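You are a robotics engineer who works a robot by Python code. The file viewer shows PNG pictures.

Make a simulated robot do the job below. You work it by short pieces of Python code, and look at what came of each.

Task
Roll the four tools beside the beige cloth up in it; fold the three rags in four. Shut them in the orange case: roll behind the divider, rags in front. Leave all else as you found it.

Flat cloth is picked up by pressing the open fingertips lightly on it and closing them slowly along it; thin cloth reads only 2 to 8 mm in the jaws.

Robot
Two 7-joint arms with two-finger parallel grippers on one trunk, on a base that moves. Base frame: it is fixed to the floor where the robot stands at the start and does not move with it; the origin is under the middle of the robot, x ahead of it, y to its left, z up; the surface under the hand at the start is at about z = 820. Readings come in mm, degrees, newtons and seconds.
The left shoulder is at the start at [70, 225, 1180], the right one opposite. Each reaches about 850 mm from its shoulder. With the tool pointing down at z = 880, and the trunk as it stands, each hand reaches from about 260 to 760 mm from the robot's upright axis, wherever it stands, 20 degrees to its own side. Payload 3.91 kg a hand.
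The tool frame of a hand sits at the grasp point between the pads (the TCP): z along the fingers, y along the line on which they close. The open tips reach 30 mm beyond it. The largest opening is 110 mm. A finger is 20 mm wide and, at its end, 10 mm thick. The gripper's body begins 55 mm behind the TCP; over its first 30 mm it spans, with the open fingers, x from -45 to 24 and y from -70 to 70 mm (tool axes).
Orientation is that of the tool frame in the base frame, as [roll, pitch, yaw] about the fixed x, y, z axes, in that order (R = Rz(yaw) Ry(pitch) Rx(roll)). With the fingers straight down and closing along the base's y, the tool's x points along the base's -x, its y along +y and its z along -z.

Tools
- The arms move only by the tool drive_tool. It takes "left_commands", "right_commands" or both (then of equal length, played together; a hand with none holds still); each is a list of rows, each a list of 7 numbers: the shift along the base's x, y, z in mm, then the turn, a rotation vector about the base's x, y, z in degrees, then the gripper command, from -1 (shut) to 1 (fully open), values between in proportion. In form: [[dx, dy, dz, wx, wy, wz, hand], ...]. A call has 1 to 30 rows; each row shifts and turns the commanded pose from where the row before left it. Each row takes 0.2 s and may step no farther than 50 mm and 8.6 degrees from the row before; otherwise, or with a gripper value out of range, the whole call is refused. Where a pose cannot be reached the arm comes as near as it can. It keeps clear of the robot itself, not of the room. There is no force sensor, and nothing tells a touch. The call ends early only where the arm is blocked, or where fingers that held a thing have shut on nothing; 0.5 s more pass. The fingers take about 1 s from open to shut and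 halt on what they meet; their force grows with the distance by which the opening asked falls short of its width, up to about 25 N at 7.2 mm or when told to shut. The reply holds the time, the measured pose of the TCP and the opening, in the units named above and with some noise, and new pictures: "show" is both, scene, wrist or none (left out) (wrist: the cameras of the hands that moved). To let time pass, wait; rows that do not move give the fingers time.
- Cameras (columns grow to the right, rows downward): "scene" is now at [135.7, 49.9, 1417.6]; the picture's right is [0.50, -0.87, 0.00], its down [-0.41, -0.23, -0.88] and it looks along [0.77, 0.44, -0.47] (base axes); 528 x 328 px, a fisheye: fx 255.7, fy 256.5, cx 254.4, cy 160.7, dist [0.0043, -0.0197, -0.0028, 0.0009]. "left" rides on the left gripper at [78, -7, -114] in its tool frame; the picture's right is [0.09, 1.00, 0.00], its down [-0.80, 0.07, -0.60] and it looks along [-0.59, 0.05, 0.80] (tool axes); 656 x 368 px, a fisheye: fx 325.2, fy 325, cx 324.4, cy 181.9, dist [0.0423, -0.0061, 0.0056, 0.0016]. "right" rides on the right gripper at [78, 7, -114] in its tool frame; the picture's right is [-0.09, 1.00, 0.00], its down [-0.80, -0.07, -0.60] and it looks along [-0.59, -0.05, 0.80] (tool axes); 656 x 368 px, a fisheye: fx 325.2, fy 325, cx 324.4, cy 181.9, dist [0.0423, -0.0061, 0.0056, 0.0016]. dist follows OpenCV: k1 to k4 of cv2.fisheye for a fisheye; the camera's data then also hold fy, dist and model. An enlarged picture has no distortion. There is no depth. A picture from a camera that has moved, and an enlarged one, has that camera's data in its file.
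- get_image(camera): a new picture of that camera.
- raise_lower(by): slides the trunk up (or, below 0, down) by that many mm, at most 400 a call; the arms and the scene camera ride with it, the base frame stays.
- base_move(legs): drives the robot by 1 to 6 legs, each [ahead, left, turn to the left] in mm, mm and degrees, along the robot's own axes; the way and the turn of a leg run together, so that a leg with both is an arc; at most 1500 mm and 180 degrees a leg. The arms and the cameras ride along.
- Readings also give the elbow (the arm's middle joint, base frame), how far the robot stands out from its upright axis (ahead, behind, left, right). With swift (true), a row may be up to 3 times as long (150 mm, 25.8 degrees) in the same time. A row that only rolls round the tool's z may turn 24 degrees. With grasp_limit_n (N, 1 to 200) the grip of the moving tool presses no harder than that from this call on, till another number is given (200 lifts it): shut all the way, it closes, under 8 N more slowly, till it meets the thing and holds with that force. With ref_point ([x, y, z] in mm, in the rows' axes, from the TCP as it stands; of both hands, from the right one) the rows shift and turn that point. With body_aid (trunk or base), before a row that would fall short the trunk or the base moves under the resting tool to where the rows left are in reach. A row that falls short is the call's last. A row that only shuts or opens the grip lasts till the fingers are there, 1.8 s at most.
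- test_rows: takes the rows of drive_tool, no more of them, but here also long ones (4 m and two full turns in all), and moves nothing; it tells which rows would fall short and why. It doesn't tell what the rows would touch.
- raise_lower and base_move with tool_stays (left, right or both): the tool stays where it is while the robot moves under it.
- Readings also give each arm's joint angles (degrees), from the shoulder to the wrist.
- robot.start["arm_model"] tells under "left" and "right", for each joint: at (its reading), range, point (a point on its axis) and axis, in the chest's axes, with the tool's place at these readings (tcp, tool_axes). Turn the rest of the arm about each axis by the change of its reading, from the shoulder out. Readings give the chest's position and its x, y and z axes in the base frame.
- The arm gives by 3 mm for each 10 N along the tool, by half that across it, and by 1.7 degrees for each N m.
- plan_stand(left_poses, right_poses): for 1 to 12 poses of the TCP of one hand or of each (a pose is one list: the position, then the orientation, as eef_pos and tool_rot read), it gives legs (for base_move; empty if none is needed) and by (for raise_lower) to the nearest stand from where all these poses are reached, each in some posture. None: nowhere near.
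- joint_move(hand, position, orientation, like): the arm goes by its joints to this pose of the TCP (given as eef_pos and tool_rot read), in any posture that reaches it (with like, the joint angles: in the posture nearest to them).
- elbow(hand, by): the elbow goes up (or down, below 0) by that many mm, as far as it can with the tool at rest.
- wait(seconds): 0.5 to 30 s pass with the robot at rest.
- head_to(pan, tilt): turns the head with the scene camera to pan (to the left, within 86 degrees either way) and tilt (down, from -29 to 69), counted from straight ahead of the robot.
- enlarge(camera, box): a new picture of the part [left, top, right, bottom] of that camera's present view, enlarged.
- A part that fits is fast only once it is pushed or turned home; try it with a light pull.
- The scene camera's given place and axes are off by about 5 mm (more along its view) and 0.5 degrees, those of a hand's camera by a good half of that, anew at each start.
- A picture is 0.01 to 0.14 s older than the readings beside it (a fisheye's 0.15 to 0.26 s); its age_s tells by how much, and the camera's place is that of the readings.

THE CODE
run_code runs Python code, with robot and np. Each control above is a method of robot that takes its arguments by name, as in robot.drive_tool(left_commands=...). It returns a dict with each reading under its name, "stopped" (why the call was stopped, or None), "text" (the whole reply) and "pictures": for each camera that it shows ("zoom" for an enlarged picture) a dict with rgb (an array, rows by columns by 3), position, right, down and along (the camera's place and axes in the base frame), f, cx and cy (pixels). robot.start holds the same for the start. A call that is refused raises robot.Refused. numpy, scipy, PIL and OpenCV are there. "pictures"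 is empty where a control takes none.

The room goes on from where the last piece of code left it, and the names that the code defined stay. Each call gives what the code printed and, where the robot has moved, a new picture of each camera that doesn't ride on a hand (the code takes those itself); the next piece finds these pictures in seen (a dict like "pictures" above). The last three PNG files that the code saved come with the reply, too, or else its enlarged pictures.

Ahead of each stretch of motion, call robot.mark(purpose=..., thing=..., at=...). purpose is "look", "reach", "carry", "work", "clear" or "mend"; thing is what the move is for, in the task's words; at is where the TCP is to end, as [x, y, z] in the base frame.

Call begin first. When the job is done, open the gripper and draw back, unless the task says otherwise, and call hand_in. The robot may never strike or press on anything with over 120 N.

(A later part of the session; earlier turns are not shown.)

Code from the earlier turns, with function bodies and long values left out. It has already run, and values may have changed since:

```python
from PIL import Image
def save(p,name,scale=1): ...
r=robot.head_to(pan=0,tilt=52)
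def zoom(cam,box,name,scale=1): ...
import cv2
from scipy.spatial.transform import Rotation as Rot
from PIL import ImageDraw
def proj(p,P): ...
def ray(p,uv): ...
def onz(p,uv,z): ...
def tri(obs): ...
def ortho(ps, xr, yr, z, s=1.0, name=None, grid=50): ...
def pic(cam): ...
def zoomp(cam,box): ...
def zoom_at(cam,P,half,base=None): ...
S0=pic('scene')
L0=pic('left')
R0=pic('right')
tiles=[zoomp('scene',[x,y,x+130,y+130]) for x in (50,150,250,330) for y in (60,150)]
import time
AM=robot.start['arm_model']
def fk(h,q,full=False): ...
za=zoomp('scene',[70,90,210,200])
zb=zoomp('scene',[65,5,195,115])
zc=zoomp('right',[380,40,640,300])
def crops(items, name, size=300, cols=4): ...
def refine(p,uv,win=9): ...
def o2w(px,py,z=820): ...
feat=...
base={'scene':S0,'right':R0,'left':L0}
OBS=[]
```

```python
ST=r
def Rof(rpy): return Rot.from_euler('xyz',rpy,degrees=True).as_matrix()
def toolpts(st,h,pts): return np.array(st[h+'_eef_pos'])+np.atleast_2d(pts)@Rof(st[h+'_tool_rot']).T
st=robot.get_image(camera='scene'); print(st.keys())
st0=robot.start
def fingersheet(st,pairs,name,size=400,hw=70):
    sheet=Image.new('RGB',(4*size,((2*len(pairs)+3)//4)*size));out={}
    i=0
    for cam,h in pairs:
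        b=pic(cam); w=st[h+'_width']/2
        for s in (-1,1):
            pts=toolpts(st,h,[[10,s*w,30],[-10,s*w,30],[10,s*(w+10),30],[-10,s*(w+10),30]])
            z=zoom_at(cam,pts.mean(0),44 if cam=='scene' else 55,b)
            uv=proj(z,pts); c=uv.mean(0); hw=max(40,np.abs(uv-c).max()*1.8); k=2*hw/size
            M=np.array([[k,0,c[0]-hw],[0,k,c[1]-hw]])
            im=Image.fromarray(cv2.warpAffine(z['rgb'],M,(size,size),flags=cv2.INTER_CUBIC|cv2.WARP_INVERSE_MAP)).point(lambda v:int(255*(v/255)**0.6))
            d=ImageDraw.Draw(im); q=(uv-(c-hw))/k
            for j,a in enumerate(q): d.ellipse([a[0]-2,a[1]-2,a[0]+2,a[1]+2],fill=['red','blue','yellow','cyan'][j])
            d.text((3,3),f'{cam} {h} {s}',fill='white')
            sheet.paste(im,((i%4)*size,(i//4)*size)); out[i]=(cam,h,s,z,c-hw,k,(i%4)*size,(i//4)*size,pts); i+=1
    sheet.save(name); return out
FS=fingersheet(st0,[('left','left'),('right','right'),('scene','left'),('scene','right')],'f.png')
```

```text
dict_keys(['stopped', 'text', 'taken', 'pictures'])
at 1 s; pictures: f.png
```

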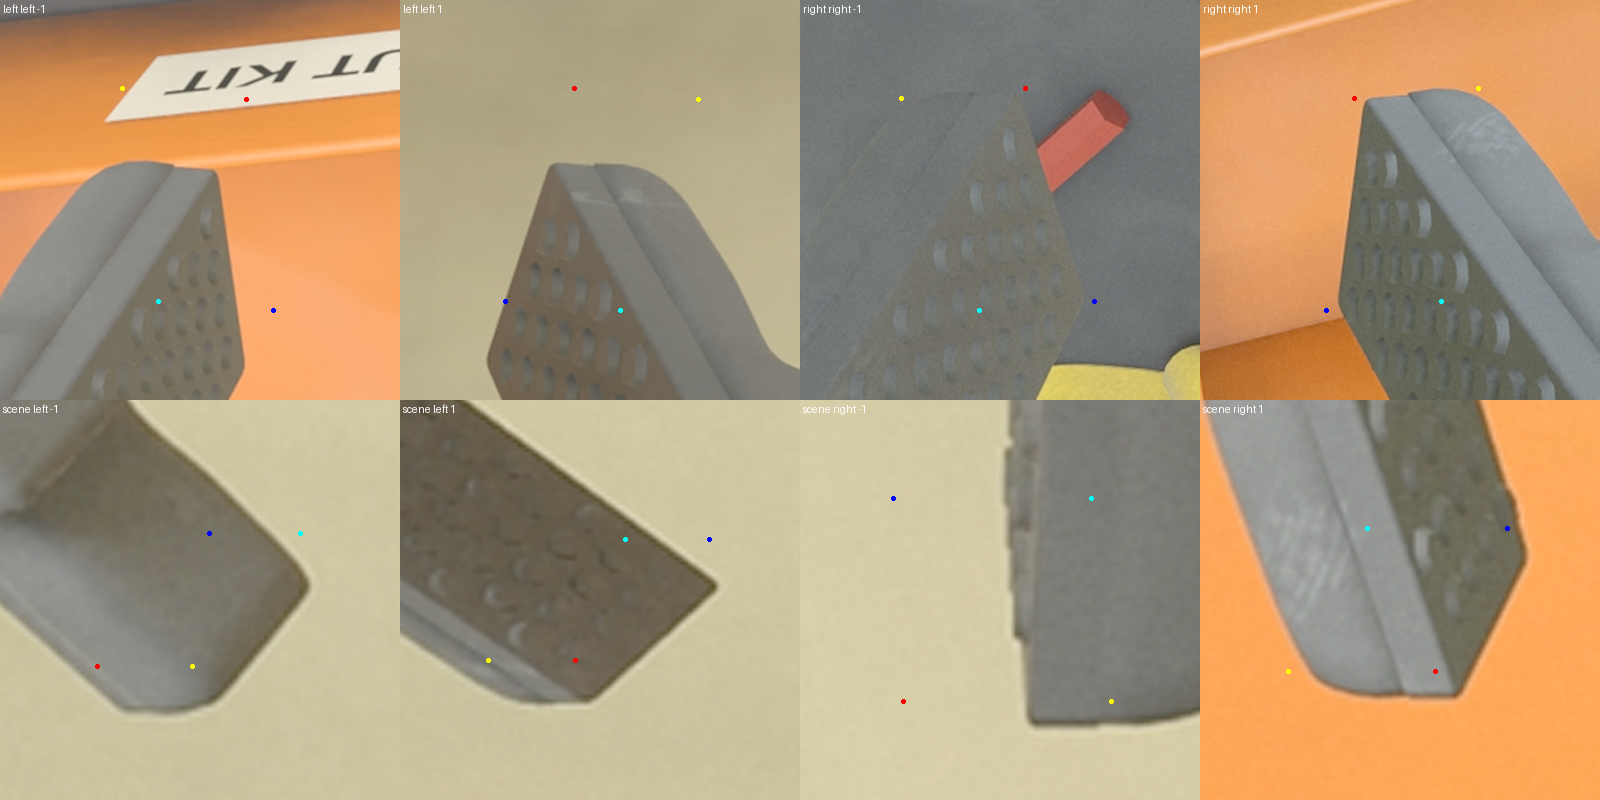

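```python
from scipy.optimize import least_squares
FOBS=[]  # cam, picture, uv, tool position, tool rotation, sx, sy, half width
def addf(FS,st,lst):
    for i,sx,px in lst:
        cam,h,s,z,o,k,X0,Y0,_=FS[i]
        uv=o+k*(np.array(px,float)-[X0,Y0])
        if cam==h:
            # tool pose implied by this picture's told camera pose
            Rc=np.array([z['right'],z['down'],z['along']]).T
            Rt=Rc@MOUNT[h][1].T; pt=np.array(z['position'])-Rt@MOUNT[h][0]
        else: Rt=Rof(st[h+'_tool_rot']); pt=np.array(st[h+'_eef_pos'])
        FOBS.append((cam,z,uv,pt,Rt,sx,s,st[h+'_width']/2))
MOUNT={}
for h,p in (('left',L0),('right',R0)):
    Rt=Rof(st0[h+'_tool_rot']); Rc=np.array([p['right'],p['down'],p['along']]).T
    MOUNT[h]=(Rt.T@(p['position']-np.array(st0[h+'_eef_pos'])),Rt.T@Rc); print(h,MOUNT[h][0].round(1),MOUNT[h][1].T.round(3))
addf(FS,st0,[(0,1,(218,171)),(0,-1,(245,366)),(1,1,(551,163)),(1,-1,(486,361)),(2,1,(1016,90)),(2,-1,(1082,296)),(3,1,(1365,99)),(3,-1,(1337,303)),(4,1,(124,711)),(5,1,(590,702)),(5,-1,(719,586)),(6,1,(1029,724)),(7,1,(1460,696)),(7,-1,(1528,557))])
CAL={c:np.zeros(6) for c in ('scene','left','right')}
def corr(p,c):
    Rc=np.array([p['right'],p['down'],p['along']]).T
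    q=dict(p); q['position']=np.array(p['position'])+Rc@c[:3]
    R2=Rc@Rot.from_rotvec(np.radians(c[3:])).as_matrix()
    q['right'],q['down'],q['along']=R2.T
    return q
def bundle(verbose=True):
    names=sorted({o[2] for o in OBS}); cams=['scene','left','right']
    X0=[]
    for n in names: X0+=list(tri([(o[1],o[3]) for o in OBS if o[2]==n])[0])
    def res(x):
        C={c:x[6*i:6*i+6] for i,c in enumerate(cams)}; g=x[18:21]; X=x[21:].reshape(-1,3); r=[]
        for cam,p,n,uv in OBS:
            o,d=ray(corr(p,C[cam]),uv); v=X[names.index(n)]-o
            r+=list(np.cross(v,d)/(0.4+0.001*np.linalg.norm(v)))
        for cam,p,uv,pt,Rt,sx,sy,w in FOBS:
            P=pt+Rt@np.array([sx*(10+g[0]),sy*(w+g[1]),30+g[2]])
            o,d=ray(corr(p,C[cam]),uv); r+=list(np.cross(P-o,d)/(0.8 if cam=='scene' else 0.3))
        r+=list(C['scene']/[4,4,6,.4,.4,.4])+list(C['left']/[2.5,2.5,3.5,.3,.3,.3])+list(C['right']/[2.5,2.5,3.5,.3,.3,.3])+list(g/0.5)
        zb=[X[i,2] for i,n in enumerate(names) if n.startswith('b_')]
        r+=list((np.array(zb)-np.mean(zb))/0.5)
        return np.array(r)
    s=least_squares(res,np.r_[np.zeros(21),X0],loss='soft_l1')
    for i,c in enumerate(cams): CAL[c]=s.x[6*i:6*i+6]
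    PTS={n:s.x[21+3*i:24+3*i] for i,n in enumerate(names)}
    if verbose:
        print({c:CAL[c].round(2) for c in CAL},s.x[18:21].round(2),'rms',np.sqrt(np.mean(s.fun**2)).round(2),np.abs(s.fun).max().round(1))
        for n in names: print(n,PTS[n].round(1))
    return PTS
PTS=bundle()
```

```text
left [  78.1   -6.2 -113.7] [[ 0.088  0.996  0.002]
 [-0.801  0.072 -0.595]
 [-0.592  0.05   0.804]]
right [  77.4    6.7 -113.4] [[-0.088  0.996  0.002]
 [-0.801 -0.069 -0.595]
 [-0.593 -0.054  0.804]]
{'scene': array([-2.51, -3.81,  8.02,  0.25, -0.58,  0.03]), 'left': array([ 1.36, -5.  , -0.74,  0.11,  0.22,  0.1 ]), 'right': array([-0.01,  0.34,  0.85,  0.06,  0.01, -0.05])} [-0.44  0.58 -0.05] rms 0.3 2.0
b_fl [652.8 148.6 822. ]
b_fr [699.1 -98.9 822. ]
b_nl [354.4  95.1 821.9]
b_nr [ 402.5 -152.9  822. ]
lab_bl [458.2 383.2 863. ]
lab_br [486.5 246.6 862.6]
lab_tl [458.2 383.1 897.8]
lab_tr [486.4 246.4 897.8]
t_fr [487.4 161.6 821.6]
w_fl [426.2 502.7 829.1]
w_fr [445.  324.4 821.7]
at 1 s; pictures: none, as the robot has not moved
```

```python
def rawpic(cam): return robot.get_image(camera=cam)['pictures'][cam]
def pic(cam):
    p=rawpic(cam); q=corr(p,CAL[cam]); q['raw']=p; return q
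def zoomp(cam,box):
    p=robot.enlarge(camera=cam,box=[int(b) for b in box])['pictures']['zoom']; q=corr(p,CAL[cam]); q['raw']=p; return q
TH=np.radians(11.2)
EU=np.array([np.cos(TH),np.sin(TH),0]);EV=np.array([-np.sin(TH),np.cos(TH),0]);EZ=np.array([0,0,1.])
RT=np.array([EU,EV,EZ]).T
def W(u,v=None,z=None):
    return RT@(np.array([u,v,z],float) if v is not None else np.array(u,float))
def U(P): return np.asarray(P,float)@RT
zA=corr(za,CAL['scene']);zB=corr(zb,CAL['scene']);zC=corr(zc,CAL['right']);Lc=corr(L0,CAL['left'])
def T2(*obs):
    X,e=tri([(p,(np.array(uv)+.5)/s-.5) for p,uv,s in obs]); return U(X).round(1),e
print('rim front left',T2((zA,(108,748),2),(zC,(597,213),1.5),(Lc,(566,160),1.5)))
print('rim front right',T2((zA,(955,625),2),(zC,(52,355),1.5),(Lc,(199,207),1.5)))
print('rim rear left',T2((zA,(256,348),2),(zC,(520,530),1.5)))
print('divider top left',T2((zA,(272,528),2),(zC,(500,411),1.5),(Lc,(559,284),1.5)))
print('divider bottom left',T2((zA,(330,601),2),(zC,(462,378),1.5)))
print('rear bottom left',T2((zA,(362,482),2),(zC,(445,463),1.5)))
print('lid bottom left',T2((zA,(256,331),2),(zC,(521,539),1.5)))
print('lid top left',T2((zB,(182,441),2),(zC,(807,860),1.5)))
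print('hinge l',T2((zA,(330,329),2),(zC,(474,545),1.5)))
for n in PTS: print(n,U(PTS[n]).round(1))
def orthoT(ps,ur,vr,z,s=1.0,name=None,grid=50,marks=()):
    if isinstance(ps,dict): ps=[ps]
    qs=[]
    for p in ps:
        q=dict(p)
        for k in ('position','right','down','along'): q[k]=U(p[k])
        qs.append(q)
    raw=ortho(qs,ur,vr,z,s,name,grid)
    if name and len(marks):
        im=Image.open(name);d=ImageDraw.Draw(im)
        for m in marks:
            a=((vr[1]-m[1])*s,(ur[1]-m[0])*s); d.ellipse([a[0]-3,a[1]-3,a[0]+3,a[1]+3],outline='magenta')
        im.save(name)
    return raw
tl=[corr(t,CAL['scene']) for t in [S0]+tiles]
orthoT(tl,(280,880),(-550,480),820,1.35,'o1.png');
```

```text
rim front left (array([529.4, 380. , 919.1]), [0.5, 0.8, 0.4])
rim front right (array([532.1,  54.9, 913.5]), [0.5, 2.0, 1.7])
rim rear left (array([777.1, 388.1, 914.7]), [0.2, 0.2])
divider top left (array([681.4, 375.8, 882.5]), [0.4, 1.3, 1.4])
divider bottom left (array([679.5, 377.3, 831.5]), [1.8, 1.8])
rear bottom left (array([755.9, 372.7, 838.7]), [0.7, 0.7])
lid bottom left (array([777.5, 382.9, 924.2]), [0.2, 0.2])
lid top left (array([ 814.7,  377.9, 1169.8]), [0.2, 0.2])
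hinge l (array([777. , 350.9, 920.7]), [0.7, 0.7])
b_fl [669.2  19.  822. ]
b_fr [ 666.6 -232.8  822. ]
b_nl [366.1  24.5 821.9]
b_nr [ 365.1 -228.1  822. ]
lab_bl [523.9 286.9 863. ]
lab_br [525.1 147.5 862.6]
lab_tl [523.9 286.8 897.8]
lab_tr [525.  147.3 897.8]
t_fr [509.5  63.8 821.6]
w_fl [515.8 410.3 829.1]
w_fr [499.5 231.8 821.7]
at 1 s; pictures: o1.png
```

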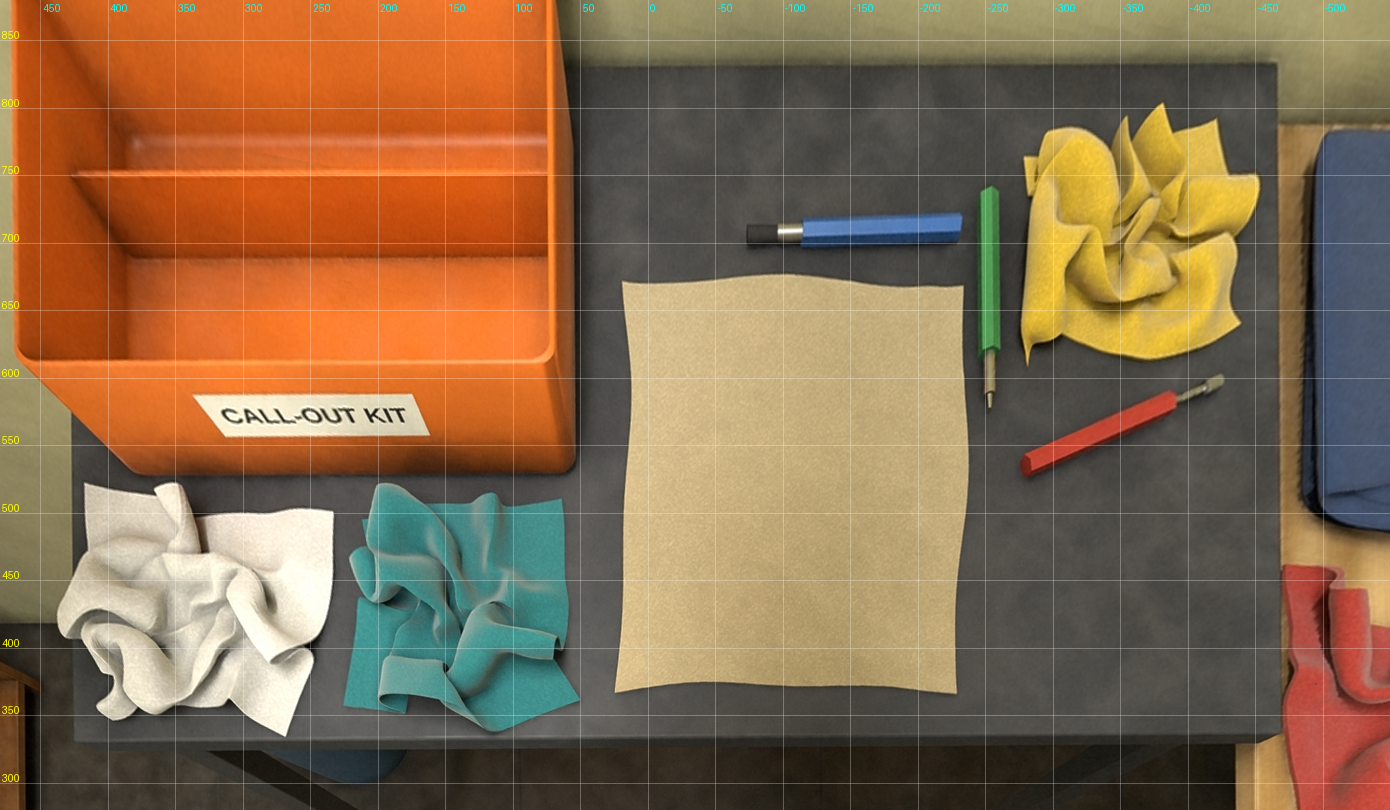

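```python
def stiles(ur,vr,z=822,half=55,cam='scene',step=170):
    b=pic(cam); out=[b]
    for u in np.arange(ur[0]+step/2,ur[1]+step/2-1,step):
        for v in np.arange(vr[0]+step/2,vr[1]+step/2-1,step):
            c=proj(b['raw'],[W(u+a,v+c_,z) for a in (-step/2,step/2) for c_ in (-step/2,step/2)])
            h,w=b['rgb'].shape[:2]
            lo=np.maximum(c.min(0)-4,0);hi=np.minimum(c.max(0)+4,[w,h])
            if (hi-lo).min()<12: continue
            try: out.append(zoomp(cam,[*lo,*hi]))
            except Exception as e: pass
    return out
ts=stiles((480,820),(-470,-40))
orthoT(ts,(480,820),(-470,-40),829,3,'o1.png',grid=20)
ts=stiles((480,820),(-470,-40),cam='right')
orthoT(ts,(480,820),(-470,-40),829,3,'o2.png',grid=20)
t=robot.test_rows(right_commands=[[200,-300,-400,0,0,0,0]])
print(t['text']); print(t.keys())
```

```text
every row is in reach
dict_keys(['stopped', 'text', 'every row is in reach', 'pictures'])
at 1 s; pictures: scene, o1.png, o2.png
```

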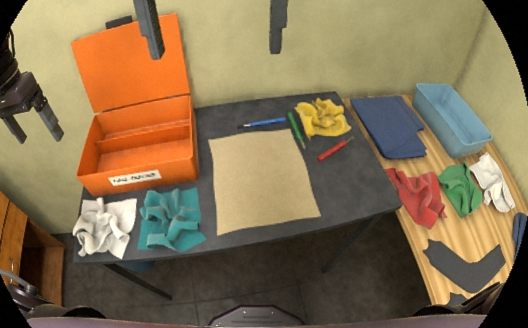

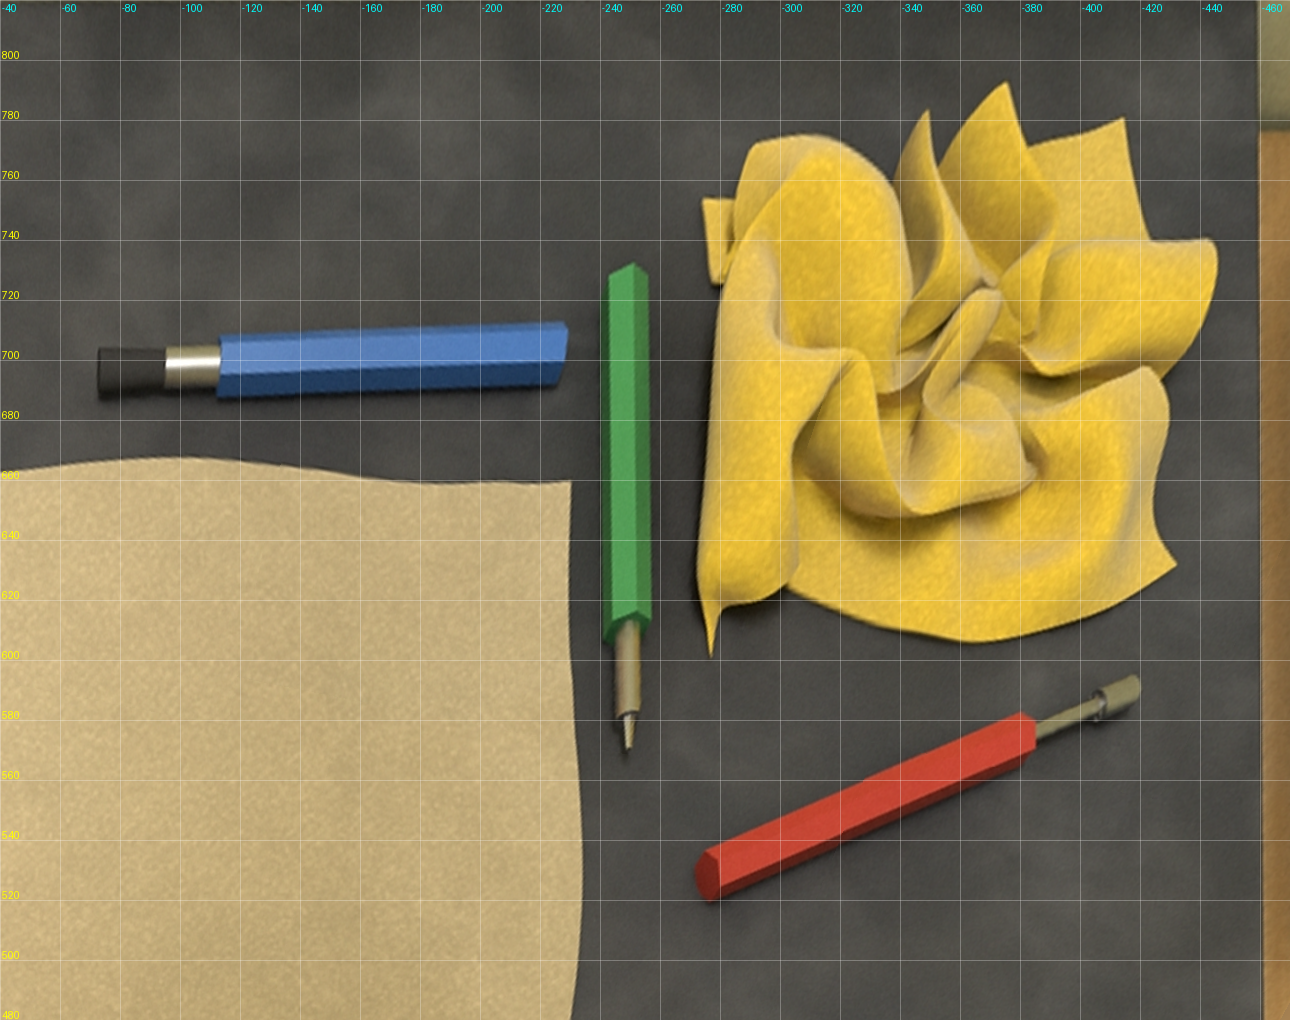

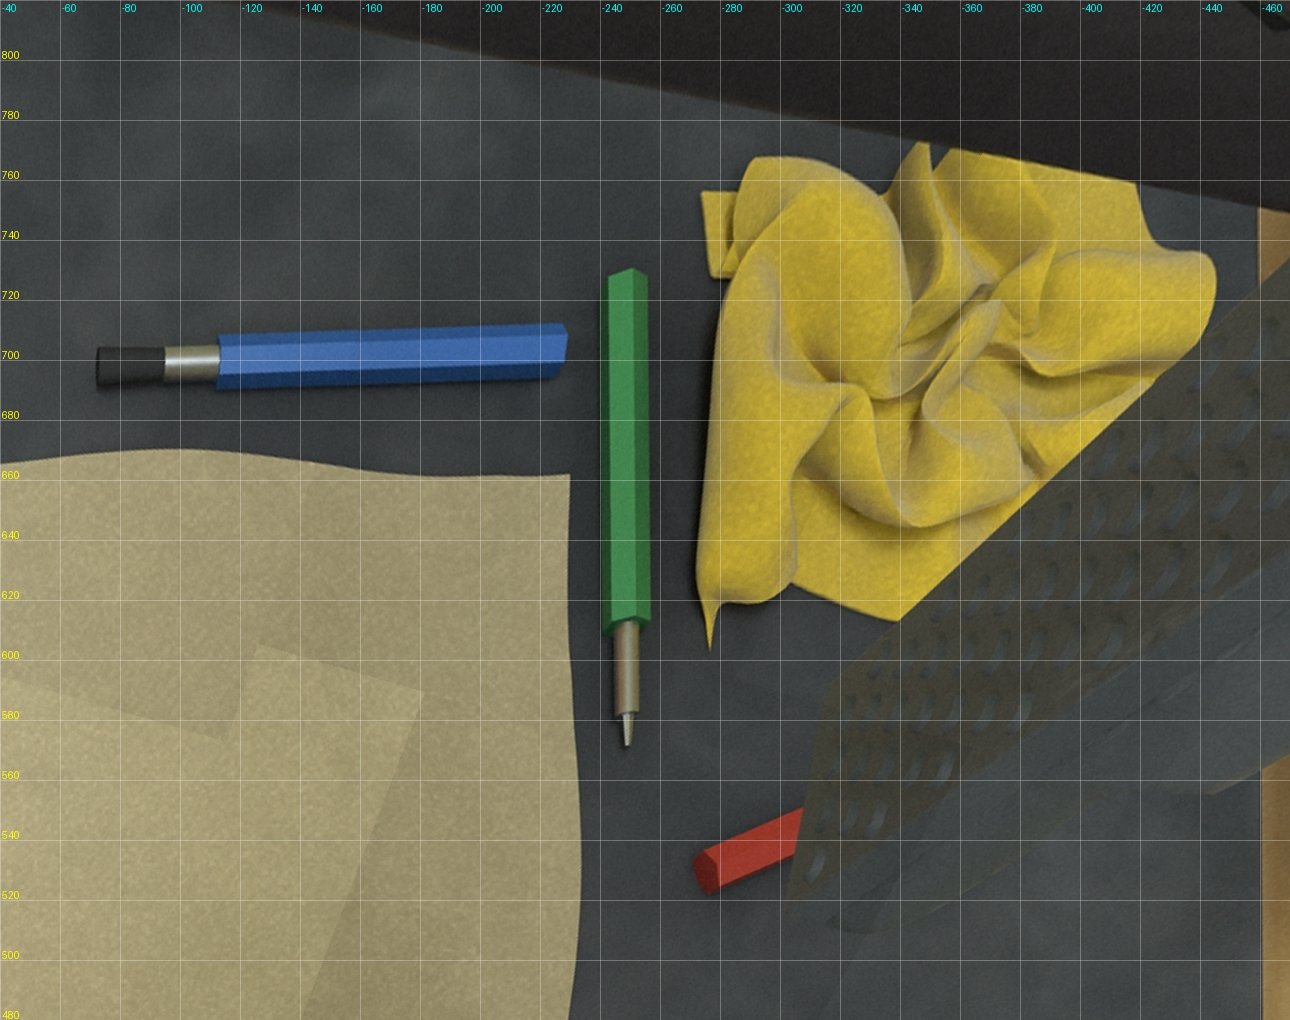

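```python
def RO(cam,lu=0,lv=0):
    # tool down, tool x (camera side) at angle cam in the table frame; fingers lean lu toward +u, lv toward +v
    c=np.radians(cam); x=np.array([np.cos(c),np.sin(c),0]); z=np.array([0,0,-1.]); R=np.array([x,np.cross(z,x),z]).T
    return Rot.from_rotvec(np.radians([lv,-lu,0])).as_matrix()@R   # table frame
def ik(h,P,R,chest,q0,wpref=1.0,qref=None):
    # P,R in table frame; chest=(u,v,z,heading rel. to the table)
    Rc=Rot.from_euler('z',chest[3],degrees=True).as_matrix(); Pc=Rc.T@(np.array(P,float)-chest[:3]); Rr=Rc.T@R
    rg=np.array(AM[h]['range']); mid=rg.mean(1); hw=(rg[:,1]-rg[:,0])/2
    def f(q):
        T,A=fk(h,q); e=Rot.from_matrix(A@Rr.T).as_rotvec()
        return np.r_[T-Pc,e*300,wpref*((q-mid)/hw)**3 if qref is None else (q-qref)*0.01]
    s=least_squares(f,np.clip(q0,rg[:,0]+.5,rg[:,1]-.5),bounds=(rg[:,0],rg[:,1]),max_nfev=80)
    T,A,pts,_=fk(h,s.x,True)
    return s.x,np.linalg.norm(s.fun[:6]),Rc@pts[3]+chest[:3]
ch=np.array([63,-70,1180,0.])
qn={'right':np.array([20,40,0,80,0,-80,0.]),'left':np.array([20,40,0,80,0,-80,0.])}
for h,P,R in [('right',(701,-150,855),RO(-90)),('right',(701,-150,855),RO(90)),('right',(650,-249,855),RO(180)),('right',(555,-100,855),RO(-90)),('right',(555,-100,855),RO(90)),('right',(375,-200,850),RO(180)),('right',(375,-200,850),RO(-90)),('right',(350,60,850),RO(-90)),('right',(350,260,850),RO(-90)),('right',(700,-295,855),RO(180)),
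   ('left',(701,-150,855),RO(90)),('left',(660,0,850),RO(90)),('left',(375,0,850),RO(90)),('left',(375,0,850),RO(180)),('left',(555,-100,855),RO(90)),('left',(730,217,880),RO(90,20)),('left',(350,400,850),RO(90)),('left',(400,-280,850),RO(90))]:
    q,e,el=ik(h,P,R,ch,qn[h]); print(h,P,np.degrees(np.arctan2(R[1,0],R[0,0])).round(),q.round(),round(e,1),el.round())
```

```text
right (701, -150, 855) -90.0 [  46.  -11.  -10.   55.   -2. -102.  -74.] 0.0 [ 356. -239.  991.]
right (701, -150, 855) 90.0 [  47.  -11.  -16.   52.   24. -102.   85.] 0.0 [ 360. -236.  996.]
right (650, -249, 855) 180.0 [  33.    0.  -12.   77.   18. -111.   -8.] 0.0 [ 311. -294.  940.]
right (555, -100, 855) -90.0 [  21.   -9.  -24.   92.    2. -115.  -66.] 0.1 [ 253. -244.  911.]
right (555, -100, 855) 90.0 [  21.   -9.  -24.   92.    2. -115.  113.] 0.1 [ 253. -244.  911.]
right (375, -200, 850) 180.0 [ -17.    7.  -21.  135.    0. -115.   22.] 11.7 [  61. -325.  889.]
right (375, -200, 850) -90.0 [ -17.    7.  -21.  135.    0. -115.  -68.] 11.7 [  61. -325.  889.]
right (350, 60, 850) -90.0 [   7.  -11.  -58.  104.    0. -115.  -32.] 9.6 [ 175. -224.  892.]
right (350, 260, 850) -90.0 [  14.  -23.  -71.   83.   11. -101.  -28.] 90.4 [ 202. -162.  921.]
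right (700, -295, 855) 180.0 [  43.    1.   -6.   61.   19. -105.  -14.] 0.0 [ 350. -300.  975.]
left (701, -150, 855) 90.0 [ 69. -23. -11.  14. -25. -83. -39.] 6.4 [ 393.   32. 1099.]
left (660, 0, 850) 90.0 [  38.   -9.  -18.   67.   17. -107.  -87.] 0.0 [327. 102. 959.]
left (375, 0, 850) 90.0 [ -11.    7.  -31.  130.    0. -115.  -58.] 14.7 [ 88. 179. 884.]
left (375, 0, 850) 180.0 [ -11.    7.  -31.  130.    0. -115.   32.] 14.7 [ 88. 179. 884.]
left (555, -100, 855) 90.0 [  27.   -9.  -37.   84.   24. -114.  -75.] 0.0 [280.  92. 928.]
left (730, 217, 880) 90.0 [ 40.   5.  13.  69. -44. -89. -60.] 0.0 [336. 185. 964.]
left (350, 400, 850) 90.0 [  -3.   -4.   48.  122.    0. -115. -138.] 17.2 [126. 148. 880.]
left (400, -280, 850) 90.0 [  24.  -23.  -65.   79.   35. -113.  -56.] 1.1 [247.  19. 938.]
at 1 s; pictures: none, as the robot has not moved
```

```python
rng=np.random.default_rng(0)
def allik(h,P,R,ch,n=8):
    rg=np.array(AM[h]['range']); out=[]
    seeds=[np.array(x,float) for x in ([20,40,0,80,0,-80,0],[40,80,-20,80,60,-60,0],[40,80,20,80,-60,-60,0],AM[h]['at'],[100,60,-60,90,-70,30,90],[100,60,60,90,70,30,-90])]
    for s in seeds:
        q,e,el=ik(h,P,R,ch,s)
        if e<1:
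            m=np.minimum(q-rg[:,0],rg[:,1]-q).min()
            if not any(np.abs(q-o[1]).max()<5 for o in out): out.append((m,q,el))
    return sorted(out,key=lambda o:-o[0])
tests=[('right',(701,-150,855),RO(-90)),('right',(555,-100,855),RO(-90)),('right',(375,-200,850),RO(-90)),('right',(350,60,850),RO(-90)),('right',(350,260,850),RO(-90)),('left',(660,0,850),RO(90)),('left',(375,0,850),RO(90)),('left',(350,400,850),RO(90)),('left',(400,-280,850),RO(90))]
t0=time.time()
for zc_ in (1180,1300):
    print('chest',zc_)
    for h,P,R in tests:
        o=allik(h,P,R,np.array([63,-70,zc_,0.]))
        print(' ',h,P,[(round(m),q.round().astype(int).tolist(),el.round().astype(int).tolist()) for m,q,el in o[:3]])
print(time.time()-t0)
```

```text
chest 1180
  right (701, -150, 855) [(13, [94, -6, -134, 35, -64, 38, 48], [427, -250, 1188]), (12, [46, -11, -10, 55, -2, -102, -74], [356, -239, 991]), (0, [97, -23, 142, 39, 59, 41, 155], [411, -194, 1198])]
  right (555, -100, 855) [(20, [102, 10, -119, 85, -64, 14, 75], [424, -330, 1234]), (0, [21, -9, -24, 92, 2, -115, -66], [253, -244, 911])]
  right (375, -200, 850) [(13, [104, 36, -121, 131, -66, -5, 91], [377, -460, 1233])]
  right (350, 60, 850) [(7, [101, -16, -110, 97, -66, 8, 113], [409, -197, 1227])]
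  right (350, 260, 850) []
  left (660, 0, 850) [(17, [96, 4, -122, 54, -67, 23, 53], [430, 156, 1203]), (8, [38, -9, -18, 67, 17, -107, -87], [327, 102, 959])]
  left (375, 0, 850) [(17, [105, 23, -119, 127, -63, -2, 100], [406, 253, 1245])]
  left (350, 400, 850) [(25, [10, 114, -43, 119, -51, 6, 20], [126, 433, 1290]), (25, [114, 2, 122, 119, 51, 6, 63], [408, 182, 1292])]
  left (400, -280, 850) []
chest 1300
  right (701, -150, 855) [(16, [52, -7, -13, 27, -29, -78, -48], [376, -256, 1132])]
  right (555, -100, 855) [(19, [80, 8, -112, 70, -65, -1, 63], [424, -323, 1242]), (16, [16, -7, -27, 79, 13, -97, -75], [231, -253, 1020])]
  right (375, -200, 850) [(19, [75, 37, -114, 115, -65, -24, 75], [369, -465, 1228]), (17, [-17, 14, -30, 119, 26, -98, -84], [61, -362, 1015])]
  right (350, 60, 850) [(16, [5, -6, -61, 91, 12, -99, -40], [167, -248, 1006]), (9, [73, -14, -111, 81, -71, -14, 96], [401, -205, 1208])]
  right (350, 260, 850) []
  left (660, 0, 850) [(19, [77, -4, -118, 30, -64, 16, 41], [418, 114, 1225]), (19, [45, -4, -15, 39, -53, -80, -24], [355, 127, 1103]), (14, [60, -2, -44, 23, -70, -51, 2], [397, 130, 1164])]
  left (375, 0, 850) [(20, [78, 24, -116, 111, -64, -21, 84], [403, 260, 1234]), (16, [-11, 13, -39, 115, 22, -99, -71], [89, 210, 1008])]
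  left (350, 400, 850) [(36, [-1, 94, -41, 105, -48, -7, 11], [145, 453, 1307]), (35, [7, 93, -49, 105, -49, -7, 11], [143, 453, 1304]), (20, [88, 2, 127, 104, 55, -10, 76], [428, 180, 1280])]
  left (400, -280, 850) [(1, [15, -22, -54, 67, -6, -93, -27], [210, 26, 1040])]
5.630115747451782
at 1 s; pictures: none, as the robot has not moved
```

```python
tgt=W(62,-70,0); hd=np.radians(5.6)
leg=[float(tgt[0]*np.cos(hd)+tgt[1]*np.sin(hd)),float(-tgt[0]*np.sin(hd)+tgt[1]*np.cos(hd)),11.2]
print(leg)
robot.mark(purpose="reach",thing="tools beside the beige cloth",at=[439,64,1287])
ST=robot.base_move(legs=[leg])
print(ST['text'])
print(U([ST['robot x, y, heading'][0],ST['robot x, y, heading'][1],0]))
ts=stiles((320,840),(-480,440),step=200)
orthoT(ts,(280,880),(-550,480),822,1.35,'o1.png',marks=[U(PTS[n]) for n in PTS if n[0] in 'bt' or n=='w_fr']);
```

```text
[68.53490178201399, -63.61577821366091, 11.2]
time: 3.1
left_eef_pos: [376.4, 416.5, 1157.0]
left_tool_rot: [-179.9, -0.1, -168.7]
left_width: 109.8
left_joint angles: [2.2, 140.9, 6.1, 106.3, -79.1, 50.6, 113.5]
left_elbow: [75.0, 363.0, 1415.0]
right_eef_pos: [433.2, 61.1, 1287.2]
right_tool_rot: [-179.9, -0.2, -168.8]
right_width: 109.8
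right_joint angles: [168.9, -11.3, -126.2, 74.6, -83.8, 87.5, 150.9]
right_elbow: [240.0, -178.0, 1463.0]
trunk travel left (down, up): [-675.0, 265.0]
robot x, y, heading: [74.4, -59.1, 11.1]
stands out: [440.0, 260.0, 490.0, 290.0]
chest position: [79.5, -55.0, 1179.7]
chest axes: [[0.9808, 0.1949, -0.0036], [-0.1949, 0.9808, -0.0013], [0.0033, 0.002, 1.0]]
head pan, tilt: [-0.1, 52.0]
[ 61.5038134  -72.42548541   0.        ]
at 3 s; pictures: scene, o1.png
```

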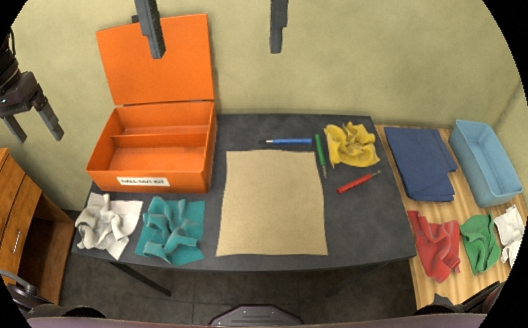

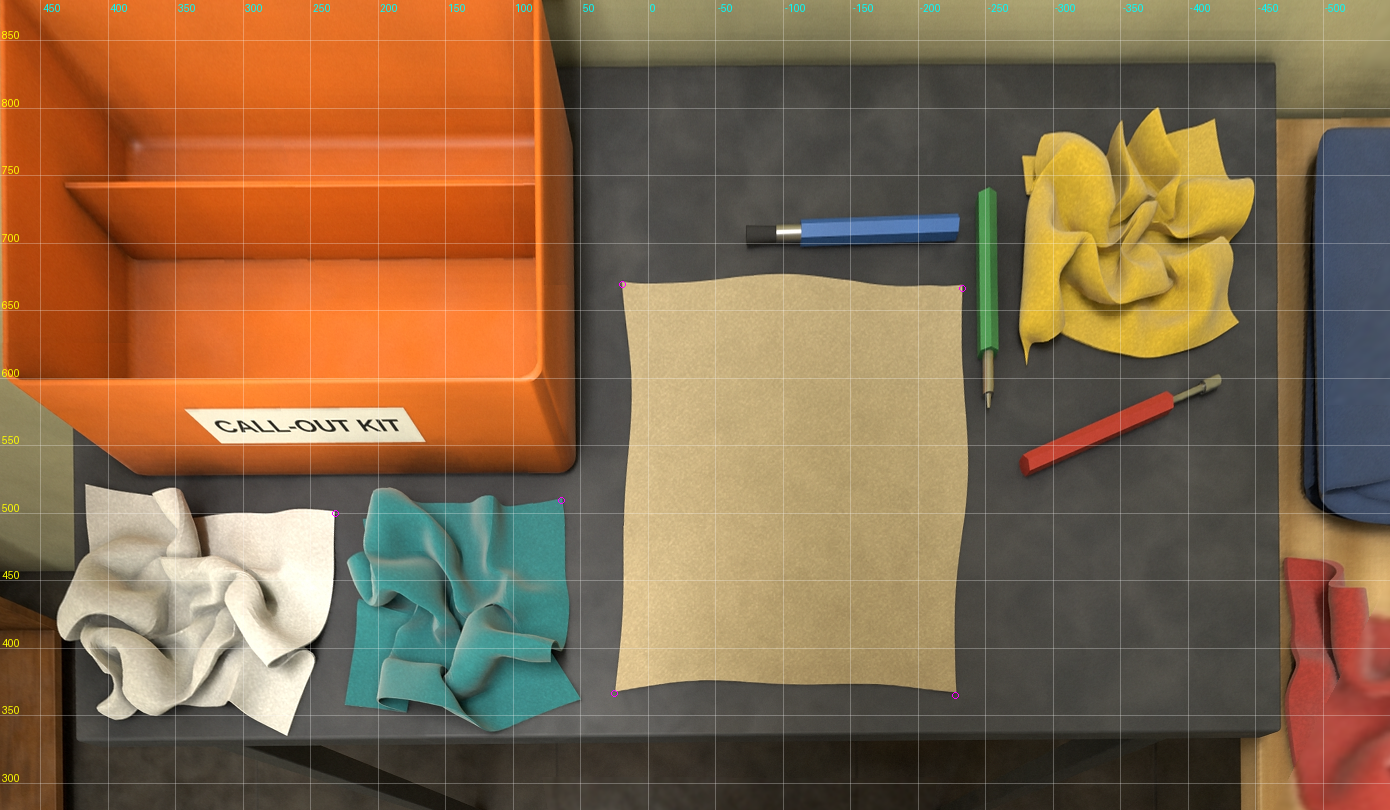

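```python
from scipy.interpolate import PchipInterpolator, CubicHermiteSpline
def meas(h,st=None):
    st=st or ST; return U(st[h+'_eef_pos']), RT.T@Rof(st[h+'_tool_rot'])
CMD={h:[*meas(h),110.] for h in ('left','right')}
def g_of(w): return float(np.clip(w/55-1,-1,1))
def plan(way,vmax=42,wmax=8.0):
    # way: {hand:[(pos,R,opening[,speed mm/row]),...]} equal lengths; None keeps the previous value
    K={}
    for h,l in way.items():
        ks=[(np.array(CMD[h][0],float),CMD[h][1],CMD[h][2],vmax)]
        for w in l:
            w=list(w)+[None]*(4-len(w))
            ks.append((ks[-1][0] if w[0] is None else np.array(w[0],float),ks[-1][1] if w[1] is None else w[1],ks[-1][2] if w[2] is None else w[2],w[3] or vmax))
        K[h]=ks
    n=len(next(iter(K.values())))
    dur=np.zeros(n-1)
    for ks in K.values():
        for i in range(n-1):
            a,b=ks[i],ks[i+1]
            dur[i]=max(dur[i],np.linalg.norm(b[0]-a[0])/b[3],np.degrees(Rot.from_matrix(b[1]@a[1].T).magnitude())/wmax,abs(b[2]-a[2])/22,0.6)
    for it in range(60):
        N=int(np.ceil(dur.sum()-1e-6)); T=np.r_[0,np.cumsum(dur)]*N/dur.sum(); t=np.arange(N+1.); rows={}; bad=np.zeros(n-1,bool)
        seg=np.clip(np.searchsorted(T,t[1:]-.5)-1,0,n-2)
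        for h,ks in K.items():
            Pk=np.array([k[0] for k in ks]); D=PchipInterpolator(T,Pk).derivative()(T)
            D[0]=0.5*(Pk[1]-Pk[0])/(T[1]-T[0]); D[-1]=0.4*(Pk[-1]-Pk[-2])/(T[-1]-T[-2])
            P=CubicHermiteSpline(T,Pk,D)(t)
            Rs=[]
            for x in t:
                i=min(max(np.searchsorted(T,x)-1,0),n-2); f=(x-T[i])/(T[i+1]-T[i])
                Rs.append(Rot.from_rotvec(Rot.from_matrix(ks[i+1][1]@ks[i][1].T).as_rotvec()*f).as_matrix()@ks[i][1])
            G=np.interp(t,T,[k[2] for k in ks]); rr=[]
            for j in range(N):
                dp=RT@(P[j+1]-P[j]); dw=np.degrees(RT@Rot.from_matrix(Rs[j+1]@Rs[j].T).as_rotvec())
                if np.linalg.norm(dp)>49 or np.linalg.norm(dw)>8.5: bad[seg[j]]=True
                rr.append([*map(float,dp),*map(float,dw),g_of(G[j+1])])
            rows[h]=rr
        if not bad.any(): break
        dur[bad]*=1.06
    return rows,{h:ks[-1] for h,ks in K.items()}
def report(hs=('left','right')):
    for h in hs:
        p,R=meas(h); e=np.degrees(Rot.from_matrix(R@CMD[h][1].T).as_rotvec())
        print(f"{h}: at {p.round(1)} err {(p-CMD[h][0]).round(1)} roterr {e.round(1)} width {ST[h+'_width']} q {np.round(ST[h+'_joint angles']).astype(int).tolist()} elbow {U(ST[h+'_elbow']).round()}")
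    print('t',ST['time'],'chest z',ST['chest position'][2],'stopped:',ST['stopped'])
def test(way,**k):
    rows,_=plan(way,**k); N=len(next(iter(rows.values())))
    if N>30:
        m=int(np.ceil(N/30)); r2={}
        for h,rr in rows.items():
            r2[h]=[]
            for i in range(0,N,m):
                c=np.array(rr[i:i+m]); R=Rot.identity()
                for x in c: R=Rot.from_rotvec(np.radians(x[3:6]))*R
                r2[h].append([*map(float,c[:,:3].sum(0)),*map(float,np.degrees(R.as_rotvec())),float(c[-1,6])])
        rows=r2
    t=robot.test_rows(**{h+'_commands':r for h,r in rows.items()})['text']; print(N,'rows:',t); return 'every row is in reach' in t
def sync(h):
    p,R=meas(h); CMD[h][0],CMD[h][1]=p,R
def go(purpose,thing,way,check=True,vmax=42,wmax=8.0,extra=0,**kw):
    global ST
    if check and not test(way,vmax=vmax,wmax=wmax): raise RuntimeError('out of reach')
    rows,end=plan(way,vmax,wmax)
    for h in rows: rows[h]+=[[0,0,0,0,0,0,rows[h][-1][6]]]*extra
    h0=list(way)[0]
    robot.mark(purpose=purpose,thing=thing,at=[round(float(x),1) for x in W(end[h0][0])])
    N=len(rows[h0]); nc=int(np.ceil(N/30)); per=int(np.ceil(N/nc))
    for i in range(0,N,per):
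        ST=robot.drive_tool(**{h+'_commands':r[i:i+per] for h,r in rows.items()},**kw)
        if ST['stopped']: break
    for h in way: CMD[h]=[end[h][0].copy(),end[h][1],end[h][2]]
    report(list(way))
    if ST['stopped']:
        print(ST['text'])
        for h in way: sync(h)
        raise RuntimeError('stopped')
def grip(purpose,thing,ws,n=1,**kw):
    # ws {hand:opening}; n rows spread the change
    global ST
    h0=list(ws)[0]
    robot.mark(purpose=purpose,thing=thing,at=[round(float(x),1) for x in W(CMD[h0][0])])
    rows={h+'_commands':[[0,0,0,0,0,0,g_of(CMD[h][2]+(w-CMD[h][2])*(i+1)/n)] for i in range(n)] for h,w in ws.items()}
    ST=robot.drive_tool(**rows,**kw)
    for h,w in ws.items(): CMD[h][2]=w
    report(list(ws))
way={'right':[((600,-140,1080),RO(235),70),((701,-150,915),RO(-87.8),38)]}
go('reach','blue tool',way)
pr=pic('right'); save(pr,'r.png',1.5)
orthoT(stiles((620,790),(-260,-60),829,cam='right',step=100),(620,790),(-260,-60),829,4,'o1.png',grid=20);
```

```text
12 rows: every row is in reach
right: at [ 699.2 -151.2  915.3] err [-1.8 -1.2  0.3] roterr [ 0.  -0.1 -0.1] width 37.6 q [104, -1, -132, 47, -67, 38, 49] elbow [ 427. -274. 1241.]
t 6.6 chest z 1180.7 stopped: None
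at 7 s; pictures: scene, r.png, o1.png
```

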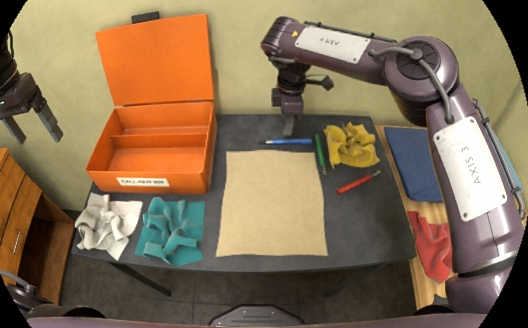

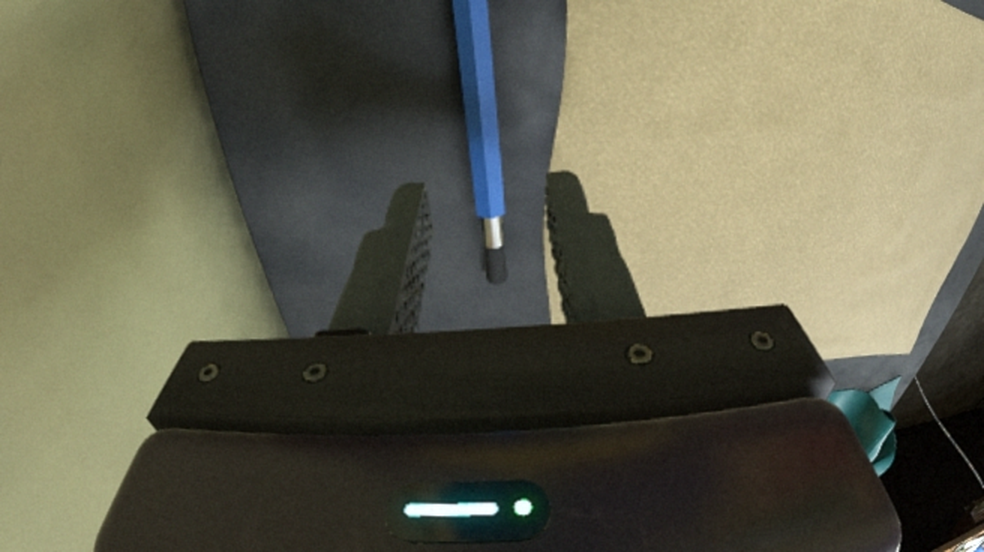

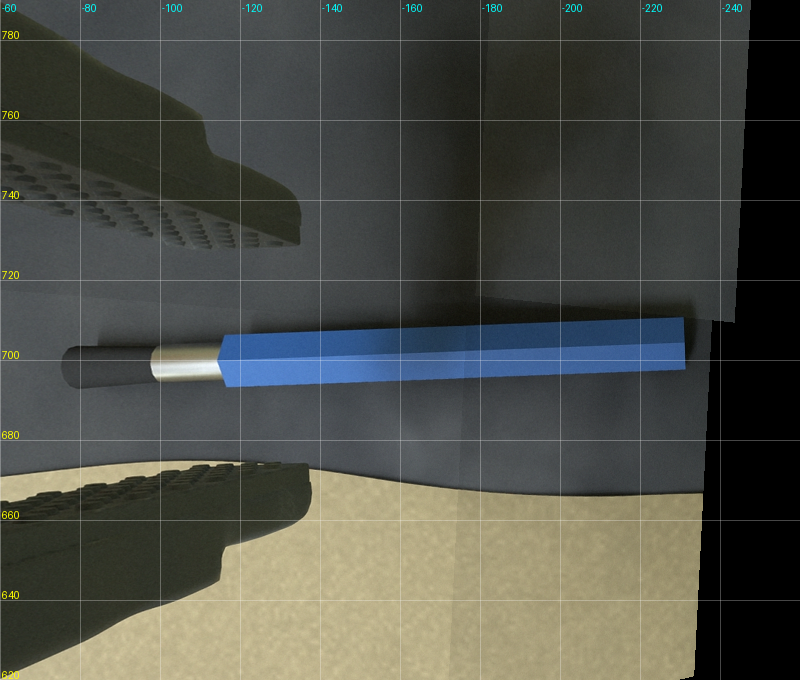

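```python
def addobs(lst,name='c.png'):
    items=[];new=[]
    for cam,ns in lst.items():
        b=pic(cam)
        for n in ns:
            uv=proj(b,PTS[n])[0]; h,w=b['rgb'].shape[:2]
            if not(6<uv[0]<w-6 and 6<uv[1]<h-6): print('out',cam,n); continue
            z=zoom_at(cam,PTS[n],44 if cam=='scene' else 55,b); uv=proj(z,PTS[n])[0]; uv2=refine(z,uv,12)
            new.append([cam,z['raw'],n,uv2]); items.append((z,uv2,f'{len(new)-1} {cam} {n} {np.round(uv2-uv,1)}',30))
    crops(items,name,240,6); return new
new=addobs({'scene':list(PTS),'left':list(PTS),'right':['b_fr','b_nr','b_nl']})
FS=fingersheet(ST,[('scene','right')],'f.png')
```

```text
out left b_nl
out left b_nr
out right b_fr
out right b_nr
at 7 s; pictures: c.png, f.png
```

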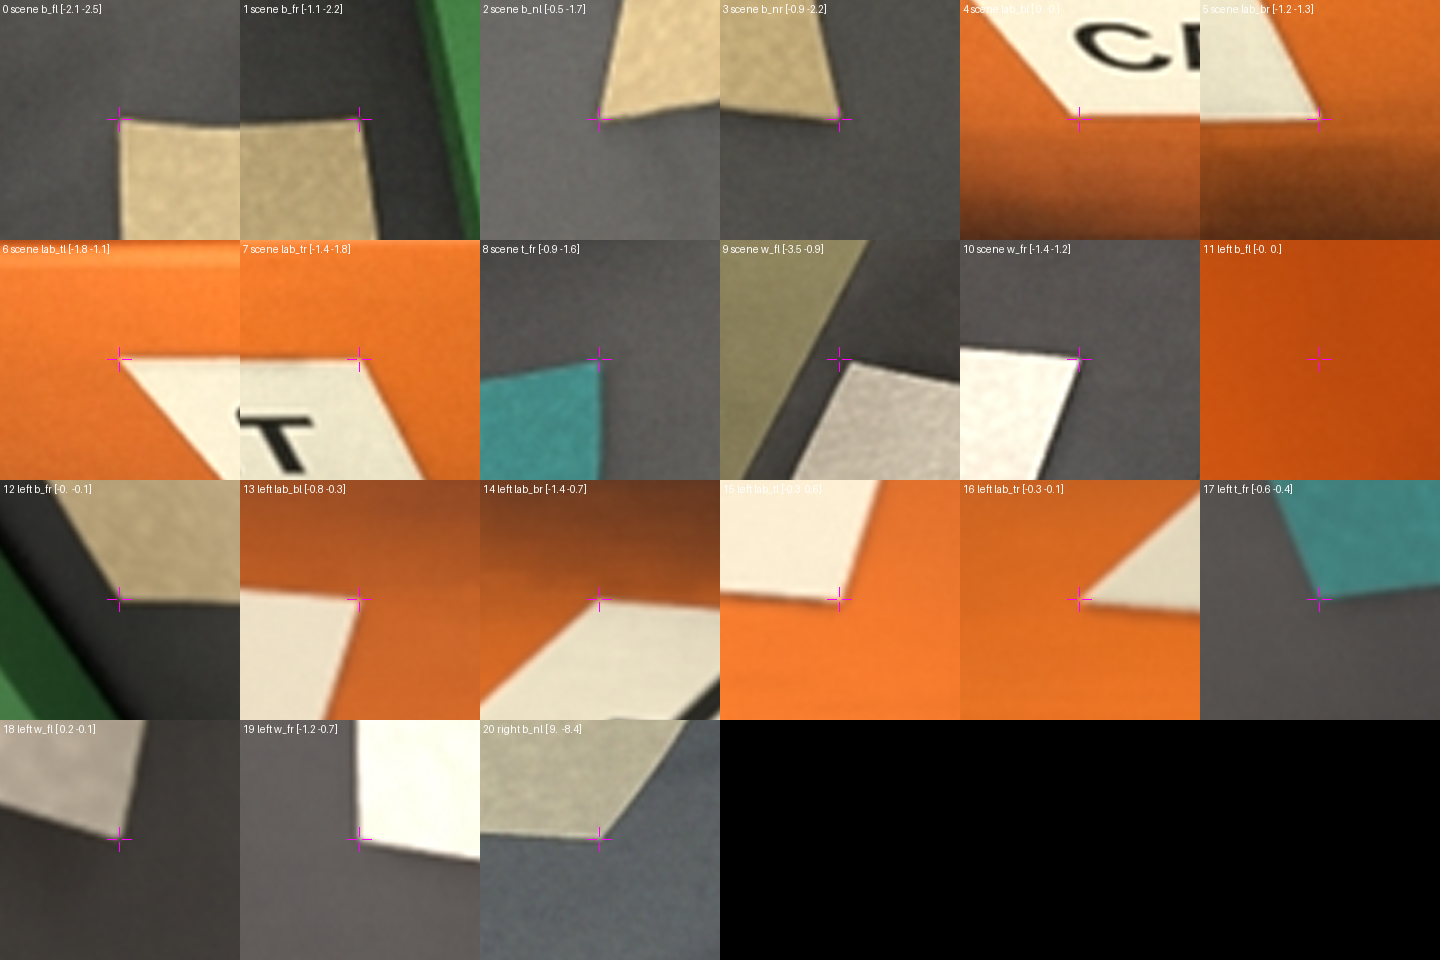

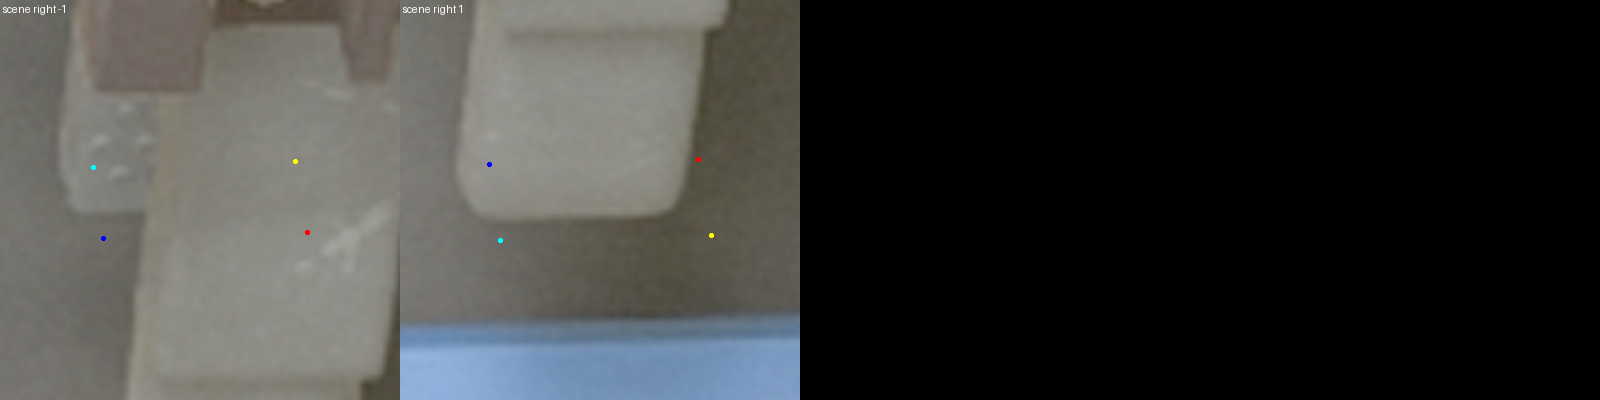

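```python
OBS+=[o for i,o in enumerate(new) if i not in (4,9,11)]
FS={k:(v[0],v[1],v[2],v[3]['raw'],*v[4:]) for k,v in FS.items()}
addf(FS,ST,[(0,-1,(73,211))])
PTS=bundle()
for n in PTS: print(n,U(PTS[n]).round(1))
orthoT(stiles((480,820),(-470,-40)),(480,820),(-470,-40),829,3,'o1.png',grid=20)
orthoT(stiles((620,790),(-260,-60),829,cam='right',step=100),(620,790),(-260,-60),829,4,'o2.png',grid=20);
```

```text
{'scene': array([-3.25, -3.26,  5.35,  0.13, -0.32,  0.16]), 'left': array([ 1.45, -4.74, -1.44,  0.18,  0.18,  0.21]), 'right': array([ 0.7 ,  0.8 ,  0.1 ,  0.18, -0.23, -0.  ])} [-0.38  0.85 -0.01] rms 0.35 1.9
b_fl [653.1 147.  819.9]
b_fr [ 699.2 -102.1  819.8]
b_nl [353.1  93.9 819.9]
b_nr [ 400.9 -155.5  819.9]
lab_bl [458.3 382.9 860.9]
lab_br [486.  245.7 861.5]
lab_tl [458.3 382.9 896.5]
lab_tr [486.1 245.7 896.7]
t_fr [486.8 160.4 820.1]
w_fl [426.7 503.5 826. ]
w_fr [444.6 323.9 820.3]
b_fl [669.2  17.3 819.9]
b_fr [ 666.1 -235.9  819.8]
b_nl [364.6  23.5 819.9]
b_nr [ 363.1 -230.4  819.9]
lab_bl [524.  286.6 860.9]
lab_br [524.5 146.6 861.5]
lab_tl [523.9 286.6 896.5]
lab_tr [524.5 146.6 896.7]
t_fr [508.7  62.8 820.1]
w_fl [516.4 411.1 826. ]
w_fr [499.  231.4 820.3]
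at 7 s; pictures: o1.png, o2.png
```

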